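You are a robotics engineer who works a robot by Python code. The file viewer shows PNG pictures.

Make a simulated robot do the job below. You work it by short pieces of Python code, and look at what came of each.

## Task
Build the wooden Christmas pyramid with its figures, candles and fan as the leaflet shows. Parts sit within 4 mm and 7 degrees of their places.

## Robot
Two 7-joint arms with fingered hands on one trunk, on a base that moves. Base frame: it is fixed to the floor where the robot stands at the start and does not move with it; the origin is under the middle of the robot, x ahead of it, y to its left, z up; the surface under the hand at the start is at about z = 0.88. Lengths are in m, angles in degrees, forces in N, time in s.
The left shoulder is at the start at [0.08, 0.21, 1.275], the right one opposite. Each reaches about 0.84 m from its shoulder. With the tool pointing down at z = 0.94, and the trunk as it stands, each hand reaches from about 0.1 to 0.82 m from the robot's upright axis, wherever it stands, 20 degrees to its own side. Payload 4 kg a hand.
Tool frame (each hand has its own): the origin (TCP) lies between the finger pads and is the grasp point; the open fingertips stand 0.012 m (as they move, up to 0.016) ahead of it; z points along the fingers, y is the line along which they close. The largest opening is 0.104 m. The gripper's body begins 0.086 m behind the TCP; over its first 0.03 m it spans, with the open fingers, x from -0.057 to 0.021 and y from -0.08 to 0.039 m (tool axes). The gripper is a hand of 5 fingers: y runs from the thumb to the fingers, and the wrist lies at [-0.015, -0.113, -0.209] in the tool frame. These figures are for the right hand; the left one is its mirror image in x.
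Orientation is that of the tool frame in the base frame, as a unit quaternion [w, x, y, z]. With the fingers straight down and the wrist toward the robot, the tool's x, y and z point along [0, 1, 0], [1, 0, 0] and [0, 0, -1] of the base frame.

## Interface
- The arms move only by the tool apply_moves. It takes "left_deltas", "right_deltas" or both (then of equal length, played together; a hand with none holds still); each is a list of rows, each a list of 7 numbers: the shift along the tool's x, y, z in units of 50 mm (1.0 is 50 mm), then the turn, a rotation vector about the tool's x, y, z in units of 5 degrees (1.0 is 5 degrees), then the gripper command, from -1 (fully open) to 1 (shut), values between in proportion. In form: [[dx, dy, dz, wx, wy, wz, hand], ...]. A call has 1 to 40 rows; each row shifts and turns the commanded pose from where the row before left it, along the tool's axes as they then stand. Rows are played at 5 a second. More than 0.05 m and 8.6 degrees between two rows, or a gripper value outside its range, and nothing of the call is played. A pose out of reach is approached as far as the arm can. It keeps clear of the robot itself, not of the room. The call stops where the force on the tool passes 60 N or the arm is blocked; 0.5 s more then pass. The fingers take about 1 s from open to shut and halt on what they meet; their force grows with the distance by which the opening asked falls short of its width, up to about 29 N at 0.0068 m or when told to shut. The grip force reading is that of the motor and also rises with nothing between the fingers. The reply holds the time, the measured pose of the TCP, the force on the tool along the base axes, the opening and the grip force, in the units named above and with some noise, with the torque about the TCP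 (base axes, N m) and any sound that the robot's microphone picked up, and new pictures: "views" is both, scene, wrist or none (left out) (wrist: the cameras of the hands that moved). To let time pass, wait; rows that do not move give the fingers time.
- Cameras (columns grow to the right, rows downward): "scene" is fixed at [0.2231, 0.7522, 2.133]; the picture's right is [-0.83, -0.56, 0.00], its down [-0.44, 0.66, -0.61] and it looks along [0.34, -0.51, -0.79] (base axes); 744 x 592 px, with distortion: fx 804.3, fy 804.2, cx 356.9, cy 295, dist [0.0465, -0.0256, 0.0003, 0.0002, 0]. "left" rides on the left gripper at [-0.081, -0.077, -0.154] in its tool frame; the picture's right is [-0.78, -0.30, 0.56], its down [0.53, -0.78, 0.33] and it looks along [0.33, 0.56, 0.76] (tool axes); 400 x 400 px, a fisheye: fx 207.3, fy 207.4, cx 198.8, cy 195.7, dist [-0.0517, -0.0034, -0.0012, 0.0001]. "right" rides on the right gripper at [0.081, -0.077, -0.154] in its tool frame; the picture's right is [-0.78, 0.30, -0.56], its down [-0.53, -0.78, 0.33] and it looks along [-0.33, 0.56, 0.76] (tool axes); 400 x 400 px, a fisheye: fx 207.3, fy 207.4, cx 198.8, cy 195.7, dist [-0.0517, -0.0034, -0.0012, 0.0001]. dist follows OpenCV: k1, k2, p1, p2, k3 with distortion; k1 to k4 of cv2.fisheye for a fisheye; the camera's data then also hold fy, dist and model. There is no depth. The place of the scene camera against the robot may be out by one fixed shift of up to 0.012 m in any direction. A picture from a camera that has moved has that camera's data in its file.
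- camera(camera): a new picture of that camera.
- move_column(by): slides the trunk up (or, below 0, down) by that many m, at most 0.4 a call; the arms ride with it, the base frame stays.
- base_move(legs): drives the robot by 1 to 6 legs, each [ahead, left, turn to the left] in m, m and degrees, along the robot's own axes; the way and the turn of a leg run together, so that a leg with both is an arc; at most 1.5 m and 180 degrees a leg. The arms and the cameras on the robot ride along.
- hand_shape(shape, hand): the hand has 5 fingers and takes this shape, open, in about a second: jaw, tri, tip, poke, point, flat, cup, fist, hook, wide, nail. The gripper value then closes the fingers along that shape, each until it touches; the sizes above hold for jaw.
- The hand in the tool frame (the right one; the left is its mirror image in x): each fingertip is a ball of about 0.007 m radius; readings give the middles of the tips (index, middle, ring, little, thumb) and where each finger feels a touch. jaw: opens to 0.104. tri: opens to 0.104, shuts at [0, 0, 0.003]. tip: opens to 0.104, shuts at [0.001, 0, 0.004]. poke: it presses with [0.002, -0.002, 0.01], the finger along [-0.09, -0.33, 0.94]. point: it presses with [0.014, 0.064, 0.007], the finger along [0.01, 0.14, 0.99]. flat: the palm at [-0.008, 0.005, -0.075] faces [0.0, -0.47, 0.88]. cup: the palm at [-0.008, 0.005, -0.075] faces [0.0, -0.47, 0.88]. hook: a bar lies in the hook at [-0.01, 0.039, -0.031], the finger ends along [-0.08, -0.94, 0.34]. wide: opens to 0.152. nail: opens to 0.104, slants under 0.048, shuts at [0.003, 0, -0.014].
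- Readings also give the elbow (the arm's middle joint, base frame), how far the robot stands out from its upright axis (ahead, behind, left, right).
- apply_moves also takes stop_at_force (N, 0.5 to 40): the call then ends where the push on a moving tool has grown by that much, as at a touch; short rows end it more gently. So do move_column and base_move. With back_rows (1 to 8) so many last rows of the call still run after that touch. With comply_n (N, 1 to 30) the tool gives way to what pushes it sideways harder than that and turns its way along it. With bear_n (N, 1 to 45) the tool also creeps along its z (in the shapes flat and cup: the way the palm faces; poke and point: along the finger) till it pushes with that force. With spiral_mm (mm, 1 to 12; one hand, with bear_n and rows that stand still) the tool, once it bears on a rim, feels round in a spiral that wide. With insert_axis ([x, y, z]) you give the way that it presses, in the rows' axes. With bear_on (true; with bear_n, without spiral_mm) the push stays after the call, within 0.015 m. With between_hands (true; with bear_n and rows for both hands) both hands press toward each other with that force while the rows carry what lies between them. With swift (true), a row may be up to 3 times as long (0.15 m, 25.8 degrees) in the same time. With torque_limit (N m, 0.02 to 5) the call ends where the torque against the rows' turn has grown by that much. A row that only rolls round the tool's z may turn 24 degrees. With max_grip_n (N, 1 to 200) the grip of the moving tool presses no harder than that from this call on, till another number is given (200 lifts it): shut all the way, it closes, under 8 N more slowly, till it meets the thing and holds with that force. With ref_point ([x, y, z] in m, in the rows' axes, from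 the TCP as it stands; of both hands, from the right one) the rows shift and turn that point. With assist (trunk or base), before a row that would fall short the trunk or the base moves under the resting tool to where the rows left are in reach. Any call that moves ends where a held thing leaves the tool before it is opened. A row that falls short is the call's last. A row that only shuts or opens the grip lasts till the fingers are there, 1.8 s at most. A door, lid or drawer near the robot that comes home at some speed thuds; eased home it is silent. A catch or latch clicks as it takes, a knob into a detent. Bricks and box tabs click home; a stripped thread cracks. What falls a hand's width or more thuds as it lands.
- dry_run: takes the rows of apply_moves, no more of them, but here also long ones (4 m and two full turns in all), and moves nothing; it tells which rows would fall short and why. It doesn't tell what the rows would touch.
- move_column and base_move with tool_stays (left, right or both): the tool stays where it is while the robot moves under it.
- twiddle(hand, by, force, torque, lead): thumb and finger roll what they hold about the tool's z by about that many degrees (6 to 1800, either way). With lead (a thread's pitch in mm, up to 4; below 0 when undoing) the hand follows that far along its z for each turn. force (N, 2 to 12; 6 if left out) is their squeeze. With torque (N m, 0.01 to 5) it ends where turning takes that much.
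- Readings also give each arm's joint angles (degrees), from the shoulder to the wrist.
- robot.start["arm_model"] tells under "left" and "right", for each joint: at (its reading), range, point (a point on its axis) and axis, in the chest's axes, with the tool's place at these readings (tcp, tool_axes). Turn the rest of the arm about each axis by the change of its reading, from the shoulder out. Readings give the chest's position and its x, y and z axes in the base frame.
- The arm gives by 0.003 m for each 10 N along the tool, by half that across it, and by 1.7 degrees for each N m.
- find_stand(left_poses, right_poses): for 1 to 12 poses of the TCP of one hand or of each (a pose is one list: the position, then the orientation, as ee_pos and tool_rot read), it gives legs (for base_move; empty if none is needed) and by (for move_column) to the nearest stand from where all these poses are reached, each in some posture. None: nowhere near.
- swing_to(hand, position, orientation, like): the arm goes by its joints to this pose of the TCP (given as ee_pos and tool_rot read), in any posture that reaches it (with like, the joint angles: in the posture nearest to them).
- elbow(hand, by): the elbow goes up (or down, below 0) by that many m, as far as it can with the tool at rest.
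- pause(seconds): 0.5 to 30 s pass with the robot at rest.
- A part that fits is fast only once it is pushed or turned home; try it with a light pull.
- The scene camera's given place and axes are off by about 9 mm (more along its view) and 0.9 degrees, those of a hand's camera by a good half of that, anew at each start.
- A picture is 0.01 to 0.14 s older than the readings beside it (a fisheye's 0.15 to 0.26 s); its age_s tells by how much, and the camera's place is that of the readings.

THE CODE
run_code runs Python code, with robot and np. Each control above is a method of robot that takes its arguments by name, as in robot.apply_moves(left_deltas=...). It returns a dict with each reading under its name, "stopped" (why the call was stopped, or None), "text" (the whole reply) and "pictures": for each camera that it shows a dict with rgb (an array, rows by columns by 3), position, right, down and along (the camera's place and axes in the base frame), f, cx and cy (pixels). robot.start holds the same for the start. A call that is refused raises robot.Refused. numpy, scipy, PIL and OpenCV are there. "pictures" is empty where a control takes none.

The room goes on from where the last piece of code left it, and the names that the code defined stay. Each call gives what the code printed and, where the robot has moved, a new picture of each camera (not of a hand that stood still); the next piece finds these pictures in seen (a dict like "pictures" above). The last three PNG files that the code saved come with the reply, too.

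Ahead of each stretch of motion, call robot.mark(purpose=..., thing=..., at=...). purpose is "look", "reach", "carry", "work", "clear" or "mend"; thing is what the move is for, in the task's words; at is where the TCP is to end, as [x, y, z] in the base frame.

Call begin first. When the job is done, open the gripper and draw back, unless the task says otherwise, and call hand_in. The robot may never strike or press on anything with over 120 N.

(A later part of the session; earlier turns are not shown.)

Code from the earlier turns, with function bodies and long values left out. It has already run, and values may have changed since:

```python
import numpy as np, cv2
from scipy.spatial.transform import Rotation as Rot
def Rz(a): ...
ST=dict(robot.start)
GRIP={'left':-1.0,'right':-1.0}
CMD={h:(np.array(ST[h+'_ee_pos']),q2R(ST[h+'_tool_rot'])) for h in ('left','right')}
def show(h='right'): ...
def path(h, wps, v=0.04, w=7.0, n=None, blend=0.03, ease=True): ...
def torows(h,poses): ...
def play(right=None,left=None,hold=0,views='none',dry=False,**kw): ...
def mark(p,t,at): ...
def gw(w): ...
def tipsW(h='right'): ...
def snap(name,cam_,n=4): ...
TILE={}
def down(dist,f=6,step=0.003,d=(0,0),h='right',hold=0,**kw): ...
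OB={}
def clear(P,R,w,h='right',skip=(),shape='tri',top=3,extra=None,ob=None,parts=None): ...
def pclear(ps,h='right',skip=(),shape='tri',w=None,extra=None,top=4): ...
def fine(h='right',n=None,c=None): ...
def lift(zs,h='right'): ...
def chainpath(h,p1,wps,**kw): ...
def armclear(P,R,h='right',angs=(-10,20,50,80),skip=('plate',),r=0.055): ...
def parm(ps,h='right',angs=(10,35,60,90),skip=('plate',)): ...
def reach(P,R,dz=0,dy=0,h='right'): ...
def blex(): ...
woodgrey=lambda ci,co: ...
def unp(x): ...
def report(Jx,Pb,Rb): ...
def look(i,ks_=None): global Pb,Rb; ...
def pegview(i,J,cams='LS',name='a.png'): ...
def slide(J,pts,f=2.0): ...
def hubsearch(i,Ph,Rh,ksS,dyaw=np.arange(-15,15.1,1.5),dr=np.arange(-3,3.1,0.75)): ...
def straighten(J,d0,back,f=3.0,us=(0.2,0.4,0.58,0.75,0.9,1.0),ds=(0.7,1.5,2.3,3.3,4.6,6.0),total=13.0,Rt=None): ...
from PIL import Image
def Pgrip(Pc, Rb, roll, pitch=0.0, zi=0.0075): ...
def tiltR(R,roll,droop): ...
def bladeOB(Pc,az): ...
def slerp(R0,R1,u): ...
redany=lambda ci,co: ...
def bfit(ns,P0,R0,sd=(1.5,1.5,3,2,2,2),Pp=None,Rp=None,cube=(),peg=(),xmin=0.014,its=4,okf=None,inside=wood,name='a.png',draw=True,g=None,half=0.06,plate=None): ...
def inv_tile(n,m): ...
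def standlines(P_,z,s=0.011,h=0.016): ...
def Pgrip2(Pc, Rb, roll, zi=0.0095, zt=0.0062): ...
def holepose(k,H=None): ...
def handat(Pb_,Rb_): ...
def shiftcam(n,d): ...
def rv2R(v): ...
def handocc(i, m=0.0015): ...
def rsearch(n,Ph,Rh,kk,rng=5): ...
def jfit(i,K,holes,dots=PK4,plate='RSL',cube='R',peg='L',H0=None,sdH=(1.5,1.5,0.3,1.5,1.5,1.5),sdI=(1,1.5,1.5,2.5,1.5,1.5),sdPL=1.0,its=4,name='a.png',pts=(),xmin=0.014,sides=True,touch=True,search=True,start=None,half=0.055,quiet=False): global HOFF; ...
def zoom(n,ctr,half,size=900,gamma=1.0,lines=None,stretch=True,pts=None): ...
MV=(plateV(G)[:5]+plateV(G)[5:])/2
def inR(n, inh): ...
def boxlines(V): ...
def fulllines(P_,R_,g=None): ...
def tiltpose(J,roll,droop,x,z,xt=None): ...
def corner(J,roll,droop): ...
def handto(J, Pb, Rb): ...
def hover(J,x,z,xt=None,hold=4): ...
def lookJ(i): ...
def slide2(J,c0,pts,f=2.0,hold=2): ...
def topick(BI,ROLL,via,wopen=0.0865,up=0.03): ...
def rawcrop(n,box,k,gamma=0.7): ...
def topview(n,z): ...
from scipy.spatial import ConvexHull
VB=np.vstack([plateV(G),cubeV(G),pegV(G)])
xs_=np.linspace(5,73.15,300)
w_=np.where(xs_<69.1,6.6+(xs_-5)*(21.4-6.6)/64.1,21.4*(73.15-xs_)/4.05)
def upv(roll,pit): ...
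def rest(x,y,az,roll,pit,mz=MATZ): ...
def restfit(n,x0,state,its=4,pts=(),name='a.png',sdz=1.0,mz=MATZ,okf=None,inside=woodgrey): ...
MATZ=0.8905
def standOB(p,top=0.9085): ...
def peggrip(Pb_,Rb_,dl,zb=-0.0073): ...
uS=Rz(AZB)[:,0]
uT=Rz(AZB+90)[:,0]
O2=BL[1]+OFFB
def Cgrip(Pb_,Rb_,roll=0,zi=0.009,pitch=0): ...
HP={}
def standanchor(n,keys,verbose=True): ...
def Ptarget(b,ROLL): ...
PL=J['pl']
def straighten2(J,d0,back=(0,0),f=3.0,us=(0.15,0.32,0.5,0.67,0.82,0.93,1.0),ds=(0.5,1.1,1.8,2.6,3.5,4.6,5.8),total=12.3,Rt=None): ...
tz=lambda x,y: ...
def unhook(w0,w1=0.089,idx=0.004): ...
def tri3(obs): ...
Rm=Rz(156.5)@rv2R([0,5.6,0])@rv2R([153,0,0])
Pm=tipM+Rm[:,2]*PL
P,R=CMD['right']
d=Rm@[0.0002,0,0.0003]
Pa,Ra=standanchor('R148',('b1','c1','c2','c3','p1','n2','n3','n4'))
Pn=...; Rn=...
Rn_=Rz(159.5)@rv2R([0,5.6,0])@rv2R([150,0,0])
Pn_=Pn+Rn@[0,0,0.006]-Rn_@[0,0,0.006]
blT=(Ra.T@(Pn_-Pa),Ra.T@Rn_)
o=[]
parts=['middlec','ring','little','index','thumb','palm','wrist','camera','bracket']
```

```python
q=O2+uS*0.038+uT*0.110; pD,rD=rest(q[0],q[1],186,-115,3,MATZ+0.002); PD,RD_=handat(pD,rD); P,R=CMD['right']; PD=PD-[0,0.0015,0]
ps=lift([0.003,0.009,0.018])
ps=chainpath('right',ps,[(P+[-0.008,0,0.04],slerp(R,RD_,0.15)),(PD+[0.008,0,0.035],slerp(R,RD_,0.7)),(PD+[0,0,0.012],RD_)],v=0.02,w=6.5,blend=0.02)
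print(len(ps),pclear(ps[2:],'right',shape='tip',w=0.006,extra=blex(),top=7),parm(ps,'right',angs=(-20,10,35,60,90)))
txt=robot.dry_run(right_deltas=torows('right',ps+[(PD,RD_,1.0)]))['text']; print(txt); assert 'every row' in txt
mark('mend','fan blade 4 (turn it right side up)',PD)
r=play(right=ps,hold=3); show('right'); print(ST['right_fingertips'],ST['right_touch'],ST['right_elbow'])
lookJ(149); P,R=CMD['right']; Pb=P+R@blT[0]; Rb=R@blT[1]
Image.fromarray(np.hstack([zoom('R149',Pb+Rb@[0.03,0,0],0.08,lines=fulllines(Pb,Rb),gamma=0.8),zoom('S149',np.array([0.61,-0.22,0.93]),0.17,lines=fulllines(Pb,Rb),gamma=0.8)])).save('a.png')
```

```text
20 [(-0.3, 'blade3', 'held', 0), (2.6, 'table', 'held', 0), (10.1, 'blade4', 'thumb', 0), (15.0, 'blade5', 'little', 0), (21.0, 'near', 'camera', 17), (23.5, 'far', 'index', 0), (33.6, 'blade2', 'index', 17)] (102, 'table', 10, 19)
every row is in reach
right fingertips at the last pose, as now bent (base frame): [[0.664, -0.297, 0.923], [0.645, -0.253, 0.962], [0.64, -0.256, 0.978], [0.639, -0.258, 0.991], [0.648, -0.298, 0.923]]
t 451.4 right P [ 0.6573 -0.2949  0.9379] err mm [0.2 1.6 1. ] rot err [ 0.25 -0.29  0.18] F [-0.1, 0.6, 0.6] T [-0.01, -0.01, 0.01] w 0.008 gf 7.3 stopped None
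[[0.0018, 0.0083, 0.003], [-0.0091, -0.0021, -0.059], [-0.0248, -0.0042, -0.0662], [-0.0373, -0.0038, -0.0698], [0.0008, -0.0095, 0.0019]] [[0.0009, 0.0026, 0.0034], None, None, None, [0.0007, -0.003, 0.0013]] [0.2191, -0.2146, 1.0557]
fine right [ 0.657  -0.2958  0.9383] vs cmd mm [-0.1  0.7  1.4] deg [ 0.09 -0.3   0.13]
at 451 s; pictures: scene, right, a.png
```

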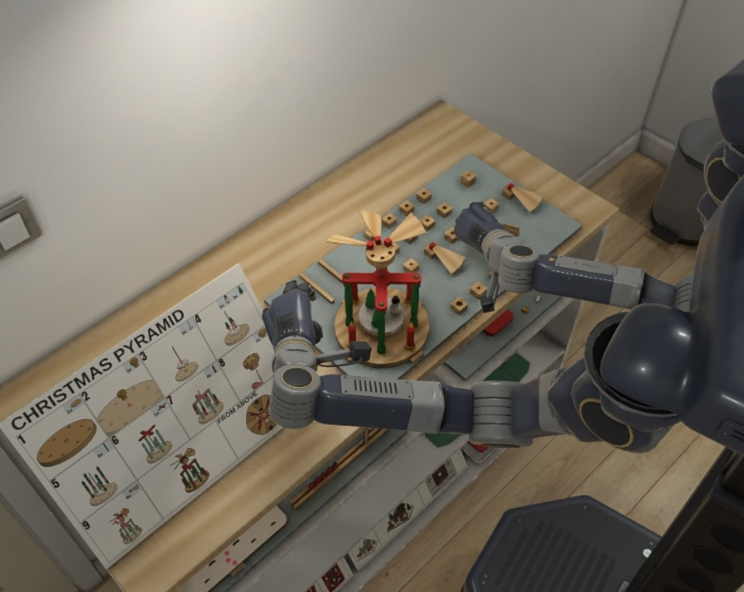

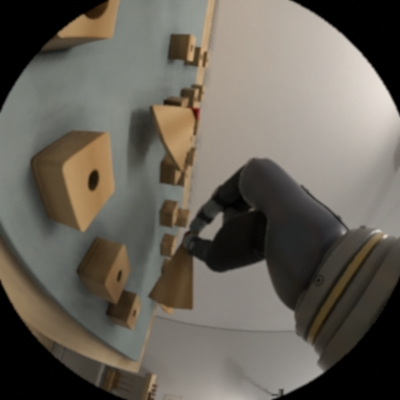

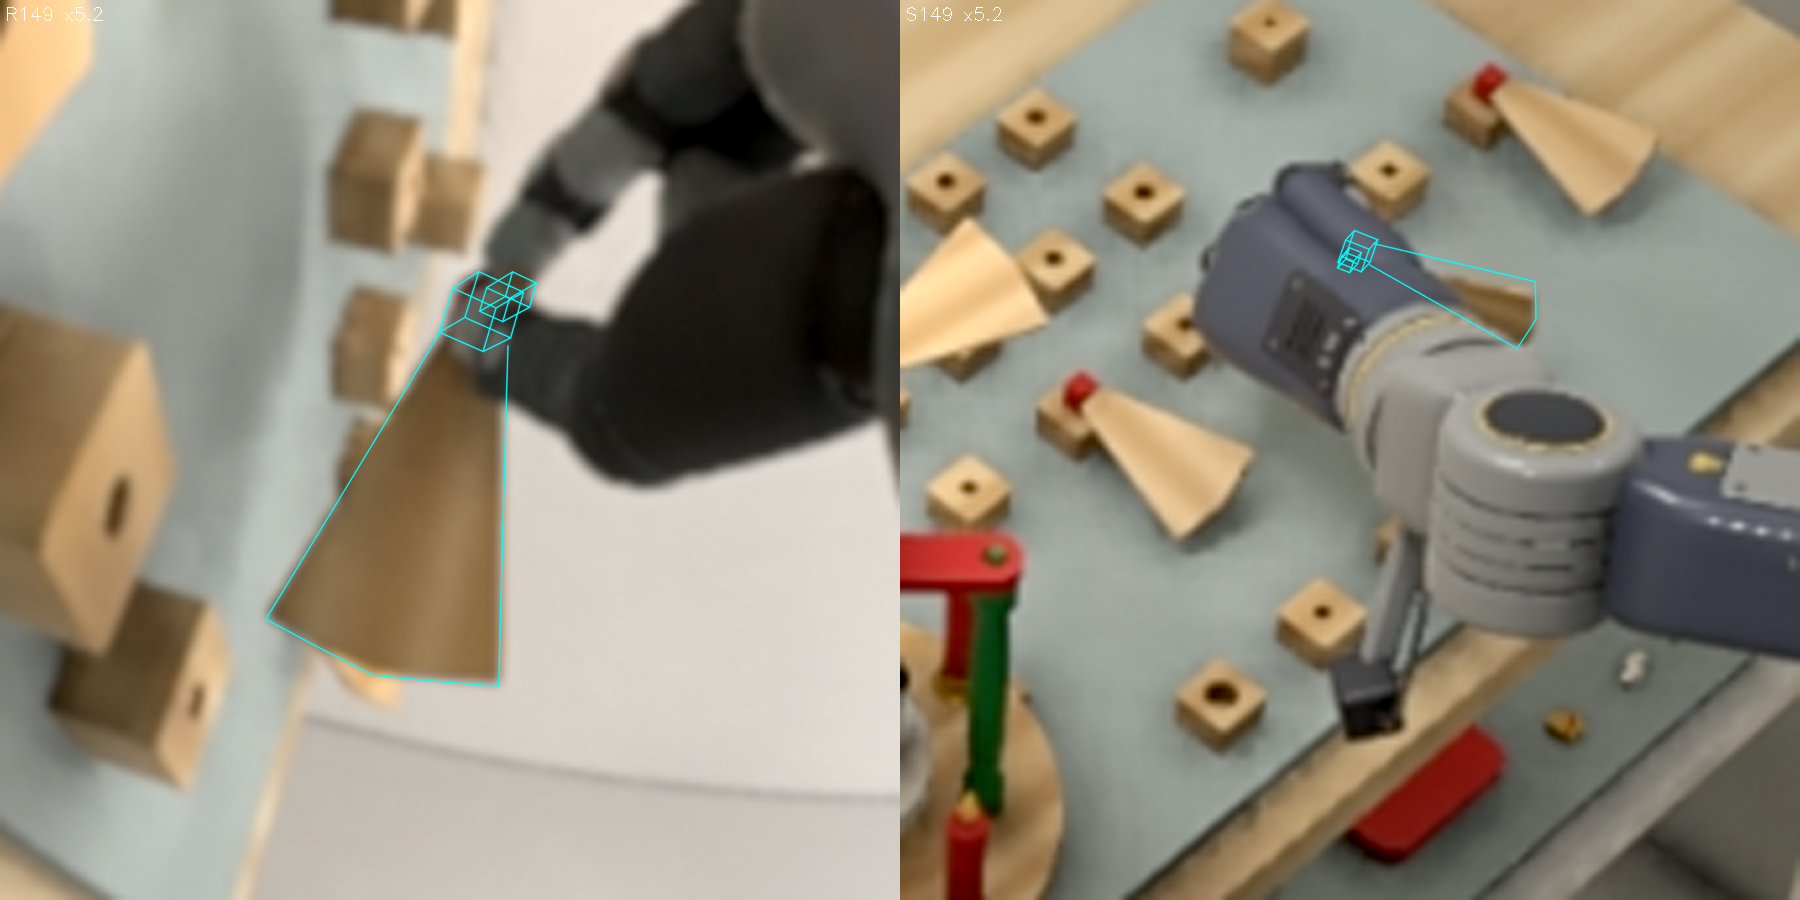

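```python
P,R=CMD['right']; h=((VB@Rb.T+Pb)[:,2].min()-MATZ); print('corner height',h)
r=down(h-0.0003,f=1.5,step=0.003,hold=1)
P,R=CMD['right']; g=gw(0.022); Rv=Rot.from_rotvec(np.radians(20)*R[:,1]).as_matrix()@R; print(np.degrees(np.arcsin(R[2,0])),np.degrees(np.arcsin(Rv[2,0])))
ps=[(P,R,g)]*3+[(P+[0,0,0.004]-R[:,2]*0.003,R,g),(P+[0,0,0.013]-R[:,2]*0.007,slerp(R,Rv,0.2),g),(P+[0,0,0.026]-R[:,2]*0.008,slerp(R,Rv,0.5),g),(P+[0,0,0.036]-R[:,2]*0.008,slerp(R,Rv,0.8),g),(P+[0,0,0.04]-R[:,2]*0.008,Rv,g)]
print(pclear(ps,'right',shape='tip',top=4))
r=play(right=ps,hold=2); show('right')
lookJ(150); ctr=np.array([0.63,-0.29,0.90])
Image.fromarray(np.hstack([zoom('R150',ctr,0.06,gamma=0.8),zoom('S150',ctr,0.08,gamma=0.8)])).save('a.png')
```

```text
corner height 0.015016894939770653
t 452.7 right P [ 0.6564 -0.2946  0.9231] err mm [-0.6  1.2 -0.5] rot err [-0.05  0.06 -0.18] F [-0.5, -0.2, 0.5] T [0.01, 0.04, -0.03] w 0.0079 gf 7.7 stopped None
went down mm 15.2 {}
-57.870641391190965 -38.16362957369698
[(12.0, 'table', 'camera', 0), (13.4, 'near', 'camera', 0), (14.2, 'blade4', 'index', 0), (15.7, 'blade3', 'index', 0)]
t 455.7 right P [ 0.6563 -0.2877  0.9658] err mm [ 0.5  1.4 -1.9] rot err [ 0.09 -0.04  0.14] F [-0.4, -1.2, 0.3] T [0.02, 0.0, 0.01] w 0.0225 gf 0.2 stopped None
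fine right [ 0.6565 -0.2884  0.9664] vs cmd mm [ 0.7  0.6 -1.3] deg [-0.    0.05  0.09]
at 456 s; pictures: scene, right, a.png
```

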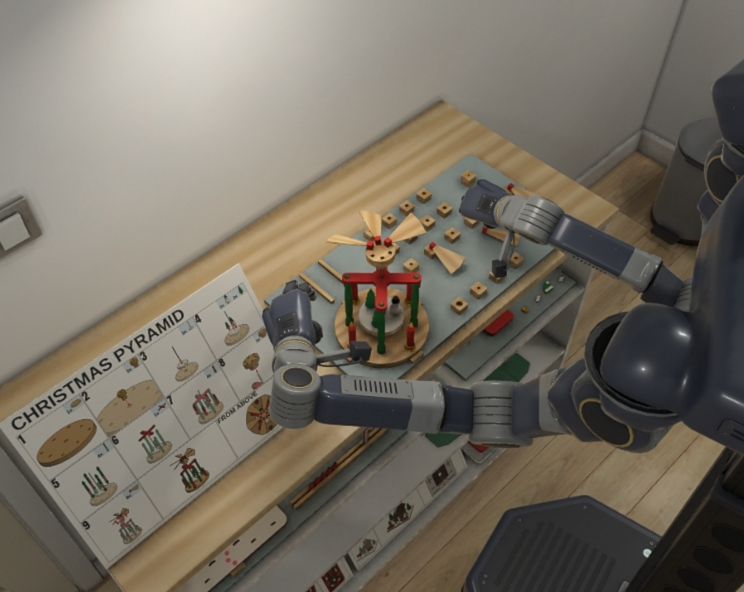

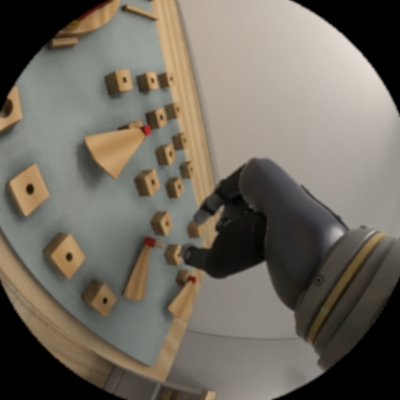

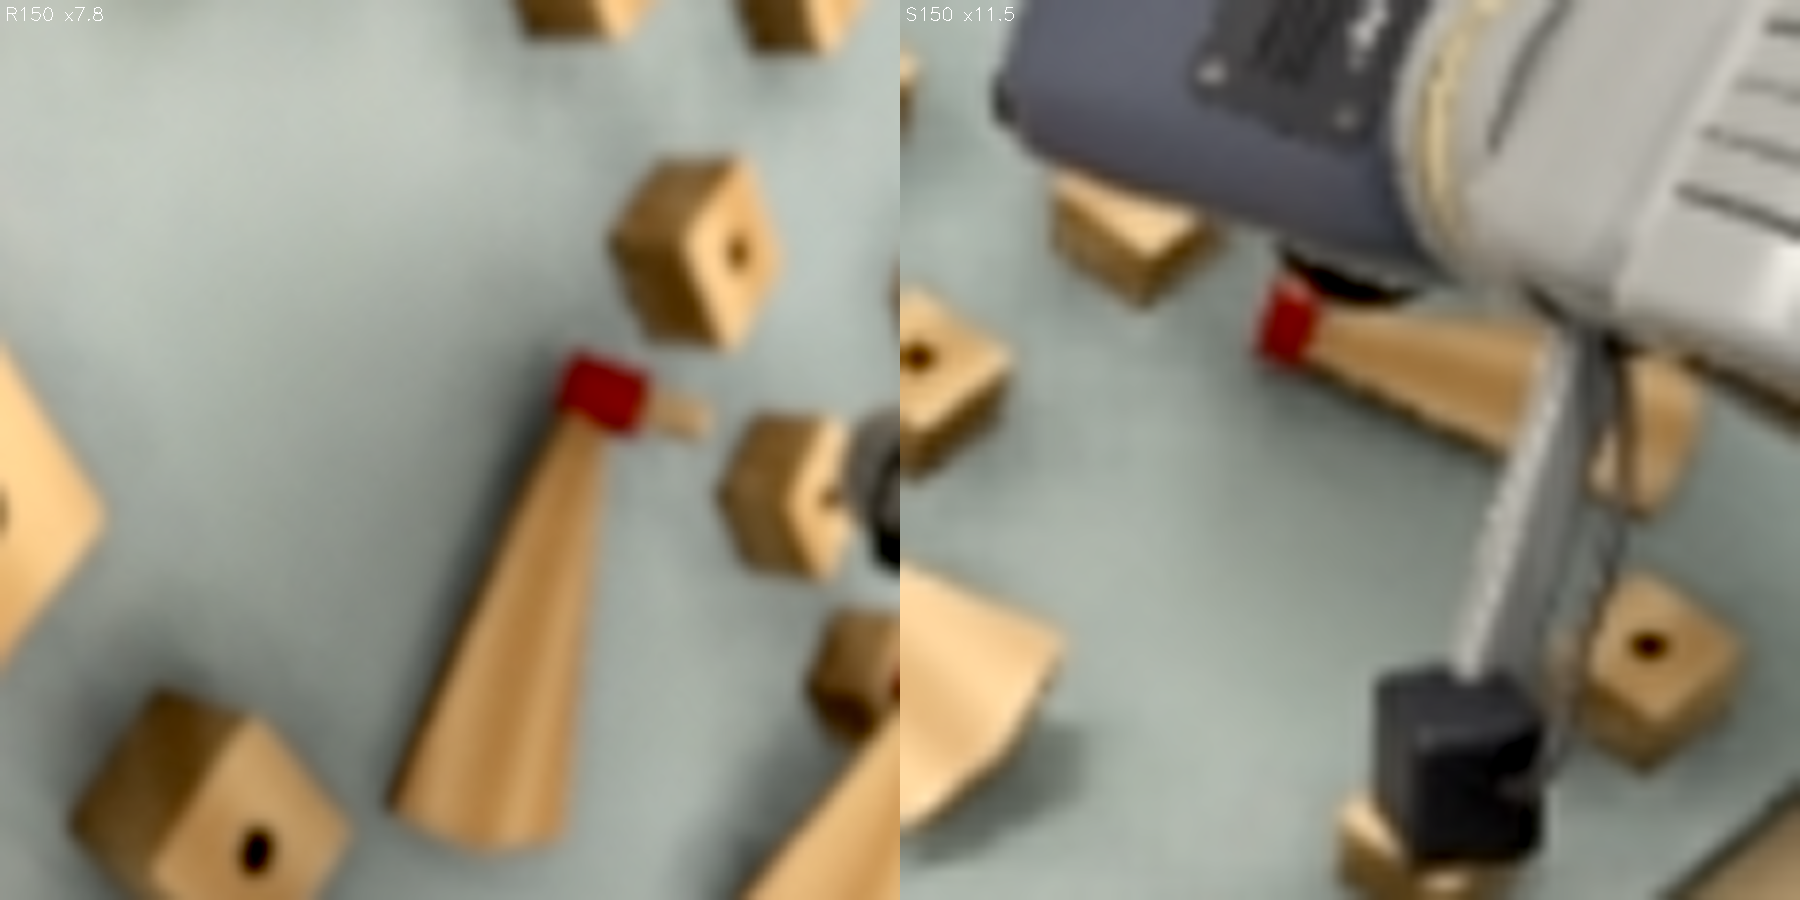

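```python
Pa,Ra=standanchor('R150',('b1','c1','c2','c3','n2','n3','n4'))
zoom('R150',ctr,0.06); tz=TILE['R150']
Pm,Rm=restfit('R150',[655,-310,188],(150,5.5),pts=[(tz(390,808),MV[3]),(tz(568,838),MV[1]),(tz(705,420),np.array([0,0,-PL]))],mz=0.8895); print(Pm,Pm-Rm[:,2]*PL)
# plain rigid-body estimate of the fall (own model, penalty contacts)
rng=np.random.default_rng(0); Q=rng.uniform([-5,-22,-11],[74,22,19],(2000000,3)); c_,s_=np.cos(np.pi/6),0.5
yp=Q[:,1]*c_+(Q[:,2]-6)*s_; zp=-Q[:,1]*s_+(Q[:,2]-6)*c_
m=((abs(zp)<1)&(Q[:,0]>5)&(abs(yp)<np.interp(Q[:,0],xs_,w_,right=0)))|((abs(Q[:,0])<5)&(abs(Q[:,1])<5)&(Q[:,2]>0)&(Q[:,2]<12))|((abs(Q[:,0])<2.5)&(abs(Q[:,1])<2.5)&(Q[:,2]<0))
Q=Q[m]*1e-3; C0=Q.mean(0); Q-=C0; IB=np.eye(3)*(Q**2).sum(1).mean()-Q.T@Q/len(Q); IBi=np.linalg.inv(IB); VH=VB[ConvexHull(VB).vertices]-C0
def fall(cases,T=0.9,dt=1e-4,mu=0.8):
    n=len(cases); Rr=np.array([rv2R([0,p,0])@rv2R([r,0,0]) for r,p,h in cases]); X=np.zeros((n,3)); X[:,2]=[h*1e-3-(VH@R_.T)[:,2].min() for R_,(r,p,h) in zip(Rr,cases)]; X0=X.copy(); Vv=np.zeros((n,3)); W=np.zeros((n,3))
    for it in range(int(T/dt)):
        r=np.einsum('nij,kj->nki',Rr,VH); z=X[:,None,2]+r[...,2]; v=Vv[:,None]+np.cross(W[:,None],r); fn=np.where(z<0,np.maximum(0,-z*6e4-v[...,2]*250),0)
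        vt=np.linalg.norm(v[...,:2],axis=2)+1e-9; ft=np.minimum(mu*fn/vt,np.where(z<0,400,0)); F=np.concatenate([-ft[...,None]*v[...,:2],fn[...,None]],2)
        Vv+=dt*(F.sum(1)+[0,0,-9.81]); tb=np.einsum('nji,nj->ni',Rr,np.cross(r,F).sum(1)); wb=np.einsum('nji,nj->ni',Rr,W); wb+=dt*(tb-np.cross(wb,wb@IB))@IBi; W=np.einsum('nij,nj->ni',Rr,wb)
        X+=dt*Vv; Rr=Rot.from_rotvec(W*dt).as_matrix()@Rr
    return [(c,int(round(np.degrees(np.arctan2(R_[2,1],R_[2,2])))),int(round(np.degrees(np.arctan2(R_[1,0],R_[0,0])))),int(round(x[1]*1e3))) for c,R_,x in zip(cases,Rr,X)]
for o in fall([(r,p,h) for r in (-125,-120,-115,-110,-100,-90) for p,h in ((-10,0),(-4,0),(3,0),(3,3),(3,12))]): print(o)
```

```text
R150 ['b1', 'c1', 'c2', 'c3', 'n2', 'n3', 'n4'] cam off [ 0.6  1.3 -0.4  0.  -0.  -0. ] res [[-0.1, 0.1], [0.0, -0.1], [0.1, -0.1], [-0.0, 0.1], [0.1, -0.1], [0.0, 0.1], [-0.1, -0.0]]
rest [ 657.4 -315.8  198.6    2.3   -1.6    0.2] sd [0.4 0.9 0.7 0.6 0.5 0.4] [(37, np.float64(0.31)), (14, np.float64(0.38))] [array([ 0.6, -0.2]), array([-2. , -2.8]), array([-0.5, -0.8])]
[ 0.6574 -0.3158  0.9054] [ 0.6583 -0.3216  0.9147]
((-125, -10, 0), -32, -6, -20)
((-125, -4, 0), -32, -6, -20)
((-125, 3, 0), -32, -6, -20)
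((-125, 3, 3), -32, -6, -20)
((-125, 3, 12), -32, -6, -20)
((-120, -10, 0), -32, -5, -19)
((-120, -4, 0), -32, -5, -19)
((-120, 3, 0), -32, -5, -19)
((-120, 3, 3), -32, -5, -19)
((-120, 3, 12), -32, -5, -19)
((-115, -10, 0), -32, -4, -17)
((-115, -4, 0), -32, -4, -18)
((-115, 3, 0), -32, -4, -18)
((-115, 3, 3), -32, -4, -18)
((-115, 3, 12), -32, -4, -18)
((-110, -10, 0), -32, -3, -16)
((-110, -4, 0), -32, -4, -16)
((-110, 3, 0), -32, -3, -16)
((-110, 3, 3), -32, -3, -16)
((-110, 3, 12), -32, -3, -16)
((-100, -10, 0), -32, -2, -14)
((-100, -4, 0), -32, -1, -13)
((-100, 3, 0), -32, -2, -13)
((-100, 3, 3), -32, -2, -13)
((-100, 3, 12), -32, -2, -13)
((-90, -10, 0), -32, 0, -11)
((-90, -4, 0), -32, 0, -11)
((-90, 3, 0), -32, -1, -11)
((-90, 3, 3), -32, -1, -10)
((-90, 3, 12), -32, -1, -10)
at 456 s; pictures: a.png
```

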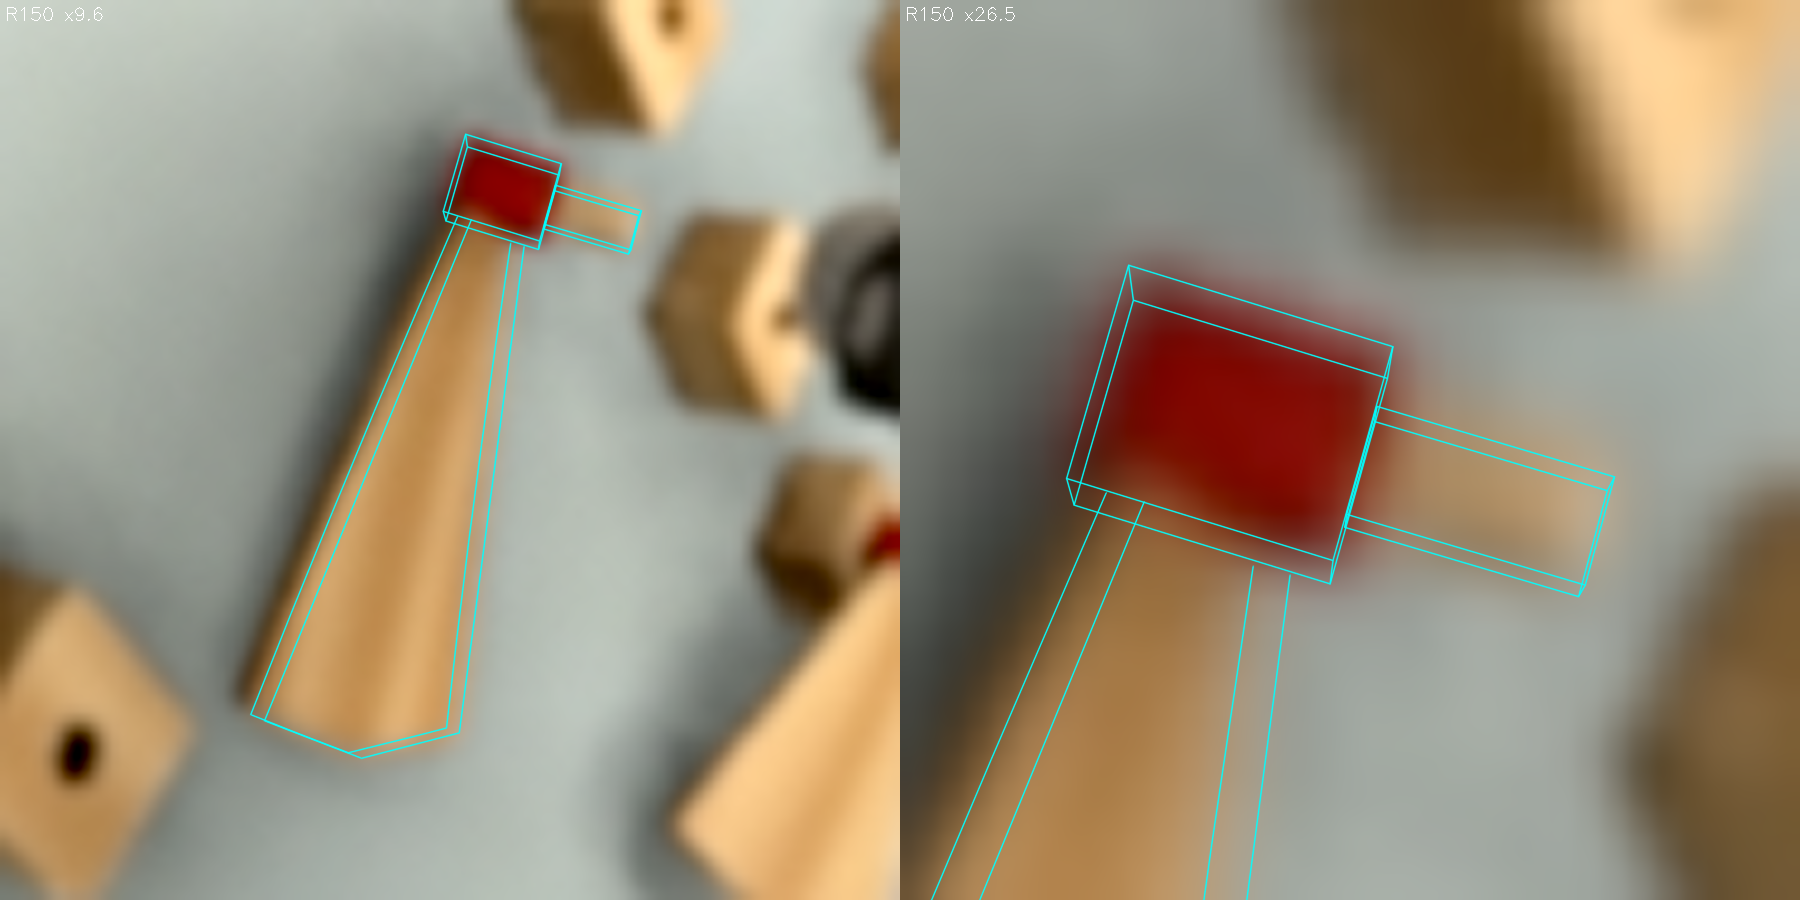

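```python
Pm,Rm=rest(0.6578,-0.3150,198.0,150,5.5,0.8908)
for dl in (5,10,15,20,25):
    P_,R_=peggrip(Pm,Rm,-dl,zb=-0.0078); b=reach(P_,R_); print(dl,P_,clear(P_,R_,0.017,shape='tip',top=3),b and int(b[0]))
def downsearch(DL,rolls,azs=(165,172,180,187,195,202),minc=6):
    global blT
    Pk,Rk_=peggrip(Pm,Rm,-DL,zb=-0.0082); blT=(Rk_.T@(Pm-Pk),Rk_.T@Rm)
    for roll in rolls:
      for pit,h in ((-11,4),(-11,8),(-11,12)):
        o=[]
        for az in azs:
            for t in (90,105,120,135,150):
                for s_ in (38,48):
                    q=O2+uS*s_*1e-3+uT*t*1e-3; p,r_=rest(q[0],q[1],az,roll,pit,MATZ+h*1e-3); P_,R_=handat(p,r_)
                    cl=clear(P_,R_,0.02,shape='tip',top=1); hb=clear(P_,R_,0.008,shape='tip',top=1,extra=blex(),skip=('table',),parts=parts)
                    o.append((min(cl[0][0],hb[0][0]),az,t,s_,cl[0],hb[0]))
        o.sort(key=lambda a:-a[0]); print(DL,roll,pit,h,o[0],o[1][:4],o[2][:4])
downsearch(12,(-112,-107,-102))
```

```text
5 [ 0.6588 -0.3211  0.9135] [(1.3, 'blade4', 'index'), (7.9, 'blade5', 'little'), (11.1, 'table', 'thumb')] 39
10 [ 0.6589 -0.3213  0.9133] [(1.1, 'blade4', 'index'), (2.5, 'blade5', 'little'), (11.0, 'table', 'thumb')] 37
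15 [ 0.659  -0.3215  0.913 ] [(-2.9, 'blade5', 'little'), (0.9, 'blade4', 'index'), (11.0, 'table', 'thumb')] 32
20 [ 0.6591 -0.3217  0.9128] [(-8.4, 'blade5', 'little'), (0.7, 'blade4', 'index'), (9.0, 'table', 'little')] 22
25 [ 0.6592 -0.3219  0.9125] [(-12.6, 'blade5', 'little'), (0.5, 'blade4', 'index'), (1.9, 'blade6', 'palm')] 8
12 -112 -11 4 (6.6, 187, 135, 48, (6.6, 'table', 'index'), (29.1, 'blade4', 'held')) (6.6, 195, 135, 48) (6.6, 195, 150, 48)
12 -112 -11 8 (10.6, 195, 135, 48, (10.6, 'table', 'index'), (28.5, 'blade4', 'held')) (10.6, 195, 150, 48) (10.6, 202, 120, 48)
12 -112 -11 12 (14.6, 202, 135, 48, (14.6, 'table', 'index'), (27.5, 'blade4', 'held')) (14.6, 202, 150, 48) (13.8, 195, 135, 48)
12 -107 -11 4 (5.2, 187, 135, 48, (5.2, 'table', 'index'), (29.1, 'blade4', 'held')) (5.2, 187, 150, 48) (5.2, 195, 135, 48)
12 -107 -11 8 (9.2, 195, 135, 48, (9.2, 'table', 'index'), (28.4, 'blade4', 'held')) (9.2, 195, 150, 48) (9.2, 202, 135, 48)
12 -107 -11 12 (13.2, 195, 135, 48, (13.2, 'table', 'index'), (28.8, 'blade4', 'held')) (13.2, 202, 135, 48) (13.2, 202, 150, 48)
12 -102 -11 4 (-4.8, 180, 135, 48, (-4.8, 'table', 'camera'), (29.4, 'blade4', 'held')) (-4.8, 180, 150, 48) (-4.8, 187, 135, 38)
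12 -102 -11 8 (-0.8, 180, 135, 48, (-0.8, 'table', 'camera'), (29.4, 'blade4', 'held')) (-0.8, 187, 135, 38) (-0.8, 187, 135, 48)
12 -102 -11 12 (3.2, 187, 135, 48, (3.2, 'table', 'camera'), (29.6, 'blade4', 'held')) (3.2, 187, 150, 48) (3.2, 195, 135, 38)
at 456 s; pictures: none, as the robot has not moved
```

```python
DL=7; Pk,Rk_=peggrip(Pm,Rm,-DL,zb=-0.0078); Pk=Pk+Rm[:,0]*0.0012; Pp_=Pk-Rk_[:,2]*0.022-[0,0.001,0]; g=gw(0.016); P,R=CMD['right']
ps=path('right',[(0.5*(P+Pp_)+[0,0,0.012],slerp(R,Rk_,0.6),g),(Pp_,Rk_,g)],v=0.02,w=7.5,blend=0.03)
print(len(ps),pclear(ps,'right',shape='tip',top=5)); txt=robot.dry_run(right_deltas=torows('right',ps+[(Pk,Rk_,g)]))['text']; assert 'every row' in txt,txt
mark('mend','fan blade 4 (peg up on the mat)',Pk); r=play(right=ps,hold=3); show('right'); print(ST['right_fingertips'])
snap('R151','right',6); fine('right','R151'); Pa,Ra=standanchor('R151',('b1','c1','c2','c3','p1','n2','n3','n4'))
Image.fromarray(np.hstack([zoom('R151',Pm+Rm@[0.02,0,0],0.07,lines=fulllines(Pm,Rm),pts=np.vstack([tipsW('right')[[0,4]]]+list(HP.values())),gamma=0.8),zoom('R151',Pm,0.02,gamma=0.8)])).save('a.png')
```

```text
13 [(14.1, 'blade4', 'index', 12), (23.2, 'blade5', 'little', 12), (28.5, 'table', 'thumb', 12), (37.2, 'blade6', 'little', 12), (51.8, 'blade3', 'index', 9)]
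t 459.0 right P [ 0.6584 -0.335   0.9308] err mm [-1.8  0.7  0. ] rot err [-0.09  0.22 -0.33] F [0.0, -0.3, 0.0] T [0.0, -0.01, 0.01] w 0.0171 gf 0.0 stopped None
[[0.0011, 0.0156, 0.0038], [-0.0089, -0.0034, -0.0472], [-0.0246, -0.0069, -0.0554], [-0.0373, -0.0087, -0.0624], [0.0, -0.0159, 0.0032]]
fine right [ 0.6588 -0.3352  0.9312] vs cmd mm [-1.5  0.5  0.5] deg [-0.02  0.23 -0.28]
R151 ['b1', 'c1', 'c2', 'c3', 'p1', 'n2', 'n3', 'n4'] cam off [-0.4  2.3 -0.7 -0.1  0.1 -0.2] res [[0.4, 0.1], [0.1, -0.1], [-0.1, 0.0], [-0.1, -0.1], [0.1, 0.1], [0.0, 0.2], [-0.0, 0.1], [-0.2, -0.2]]
at 459 s; pictures: scene, right, a.png
```

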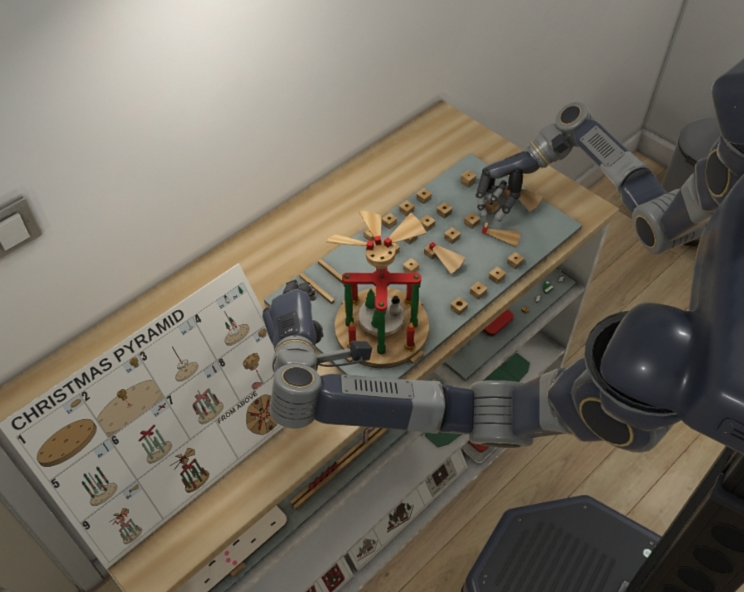

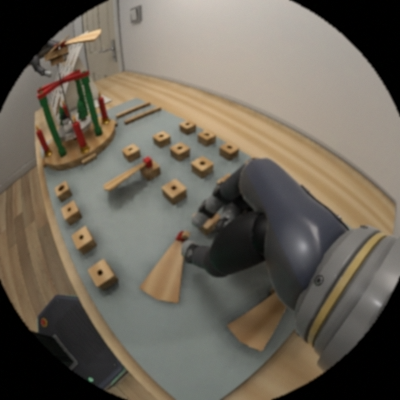

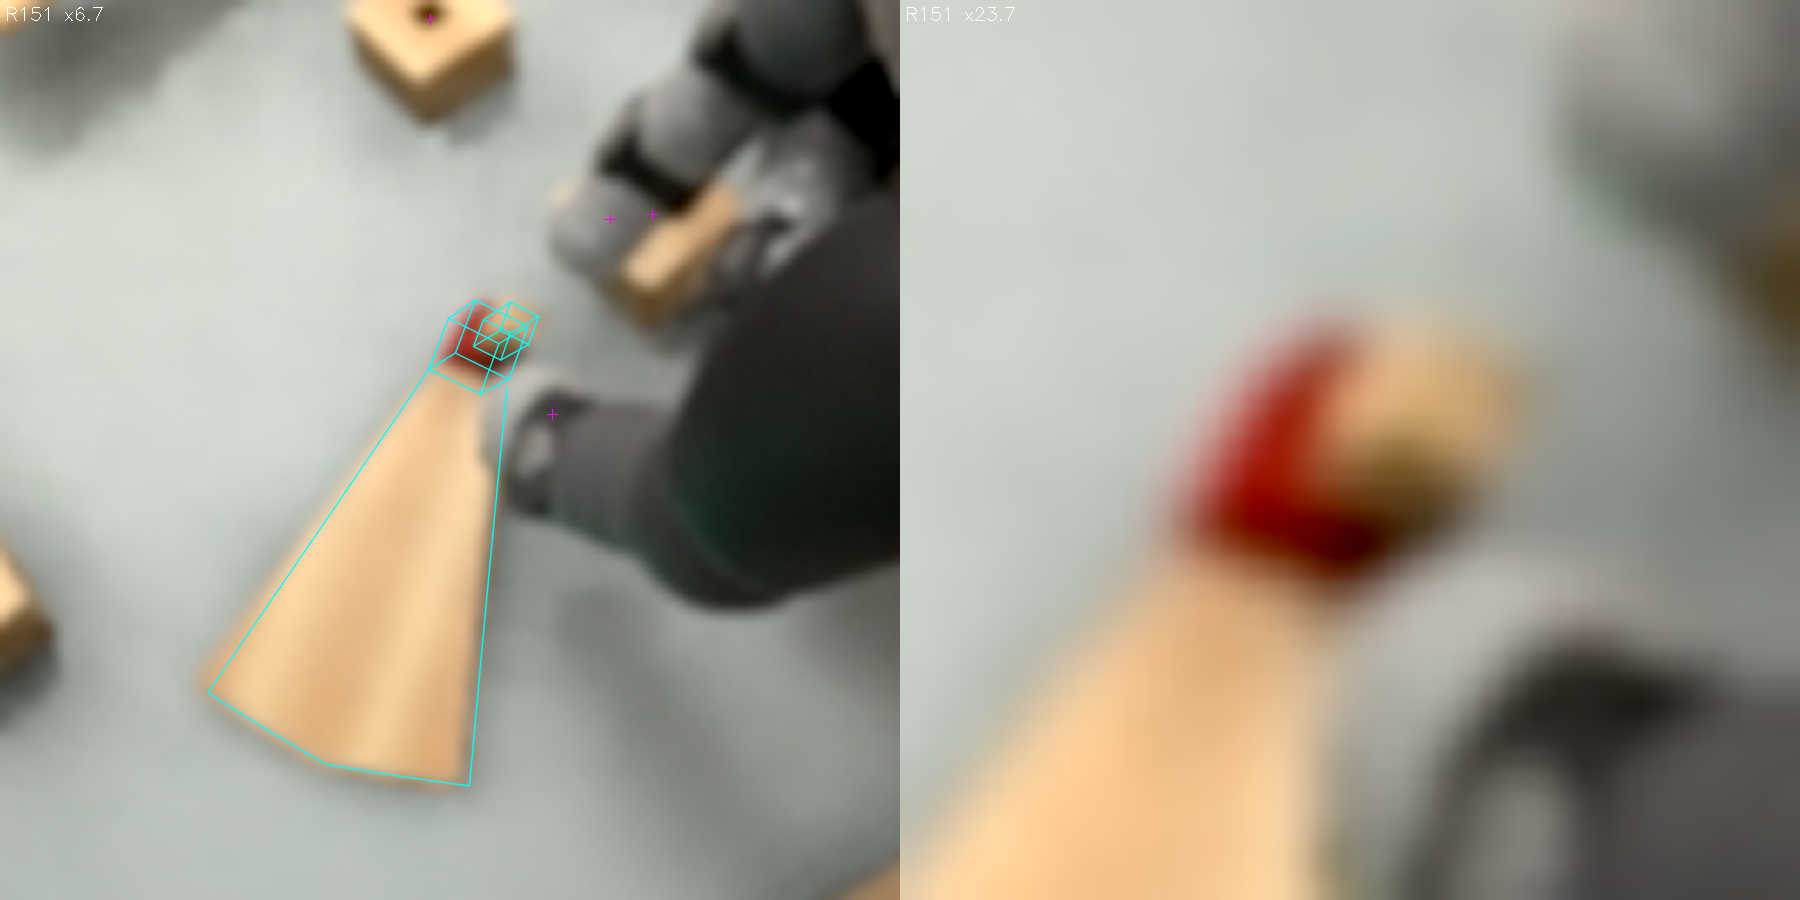

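```python
tipM=tri3([('R151',TILE['R151'](1468-900,385)),('R150',TILE['R150'](1597-900,532))])
Rm=Rz(197.5)@rv2R([0,5.6,0])@rv2R([152,0,0]); Pm=tipM+Rm[:,2]*PL; print(Pm,(VB@Rm.T+Pm)[:,2].min())
DL=9; Pk,Rk_=peggrip(Pm,Rm,-DL,zb=-0.0079); Pk=Pk+Rm[:,0]*0.001; print(Pk,clear(Pk,Rk_,0.016,shape='tip',top=4))
off=Pa-CMD['right'][0]; Pk_=Pk-off-np.array([0.001,0,0]); P,R=CMD['right']
ps=[(Pk_-Rk_[:,2]*0.022*(1-v)+(P-(Pk_-Rk_[:,2]*0.022))*(1-u),slerp(R,Rk_,u),GRIP['right']) for u,v in ((0.5,0.15),(0.9,0.42),(1,0.7),(1,0.9),(1,1))]
r=play(right=ps,hold=3,stop_at_force=2.5); show('right')
snap('R152','right',6); fine('right','R152'); Pa,Ra=standanchor('R152',('b1','c1','c2','c3','p1','n2','n3','n4'))
T=np.array(ST['right_fingertips'])[[0,4]]@Ra.T+Pa; print('tips in blade',((T-Pm)@Rm*1e3).round(1))
Image.fromarray(np.hstack([zoom('R152',Pm,0.03,lines=fulllines(Pm,Rm),pts=T,gamma=0.8),zoom('R152',Pm,0.03,gamma=0.8)])).save('a.png')
```

```text
tri [ 0.6587 -0.3211  0.9149] [0.4, 0.4]
[ 0.6581 -0.3159  0.9052] 0.8914351469605846
[ 0.6581 -0.3222  0.9146] [(2.8, 'blade4', 'index'), (6.8, 'blade5', 'little'), (12.3, 'table', 'thumb'), (34.5, 'blade6', 'palm')]
t 460.9 right P [ 0.6584 -0.3254  0.9142] err mm [ 1.  -1.3 -1.3] rot err [0.24 0.07 0.06] F [0.3, 0.2, 0.8] T [-0.01, 0.01, 0.0] w 0.0171 gf 0.2 stopped None
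fine right [ 0.6582 -0.3261  0.9144] vs cmd mm [ 0.8 -2.  -1.1] deg [0.21 0.03 0.12]
R152 ['b1', 'c1', 'c2', 'c3', 'p1', 'n2', 'n3', 'n4'] cam off [-0.5  3.   0.7 -0.   0.  -0.1] res [[0.1, 0.0], [0.2, -0.1], [-0.0, -0.0], [-0.0, -0.0], [0.0, 0.1], [-0.0, 0.1], [0.0, 0.1], [-0.2, -0.2]]
tips in blade [[-14.    0.2  -8.6]
 [ 17.5  -1.   -9. ]]
at 461 s; pictures: scene, right, a.png
```

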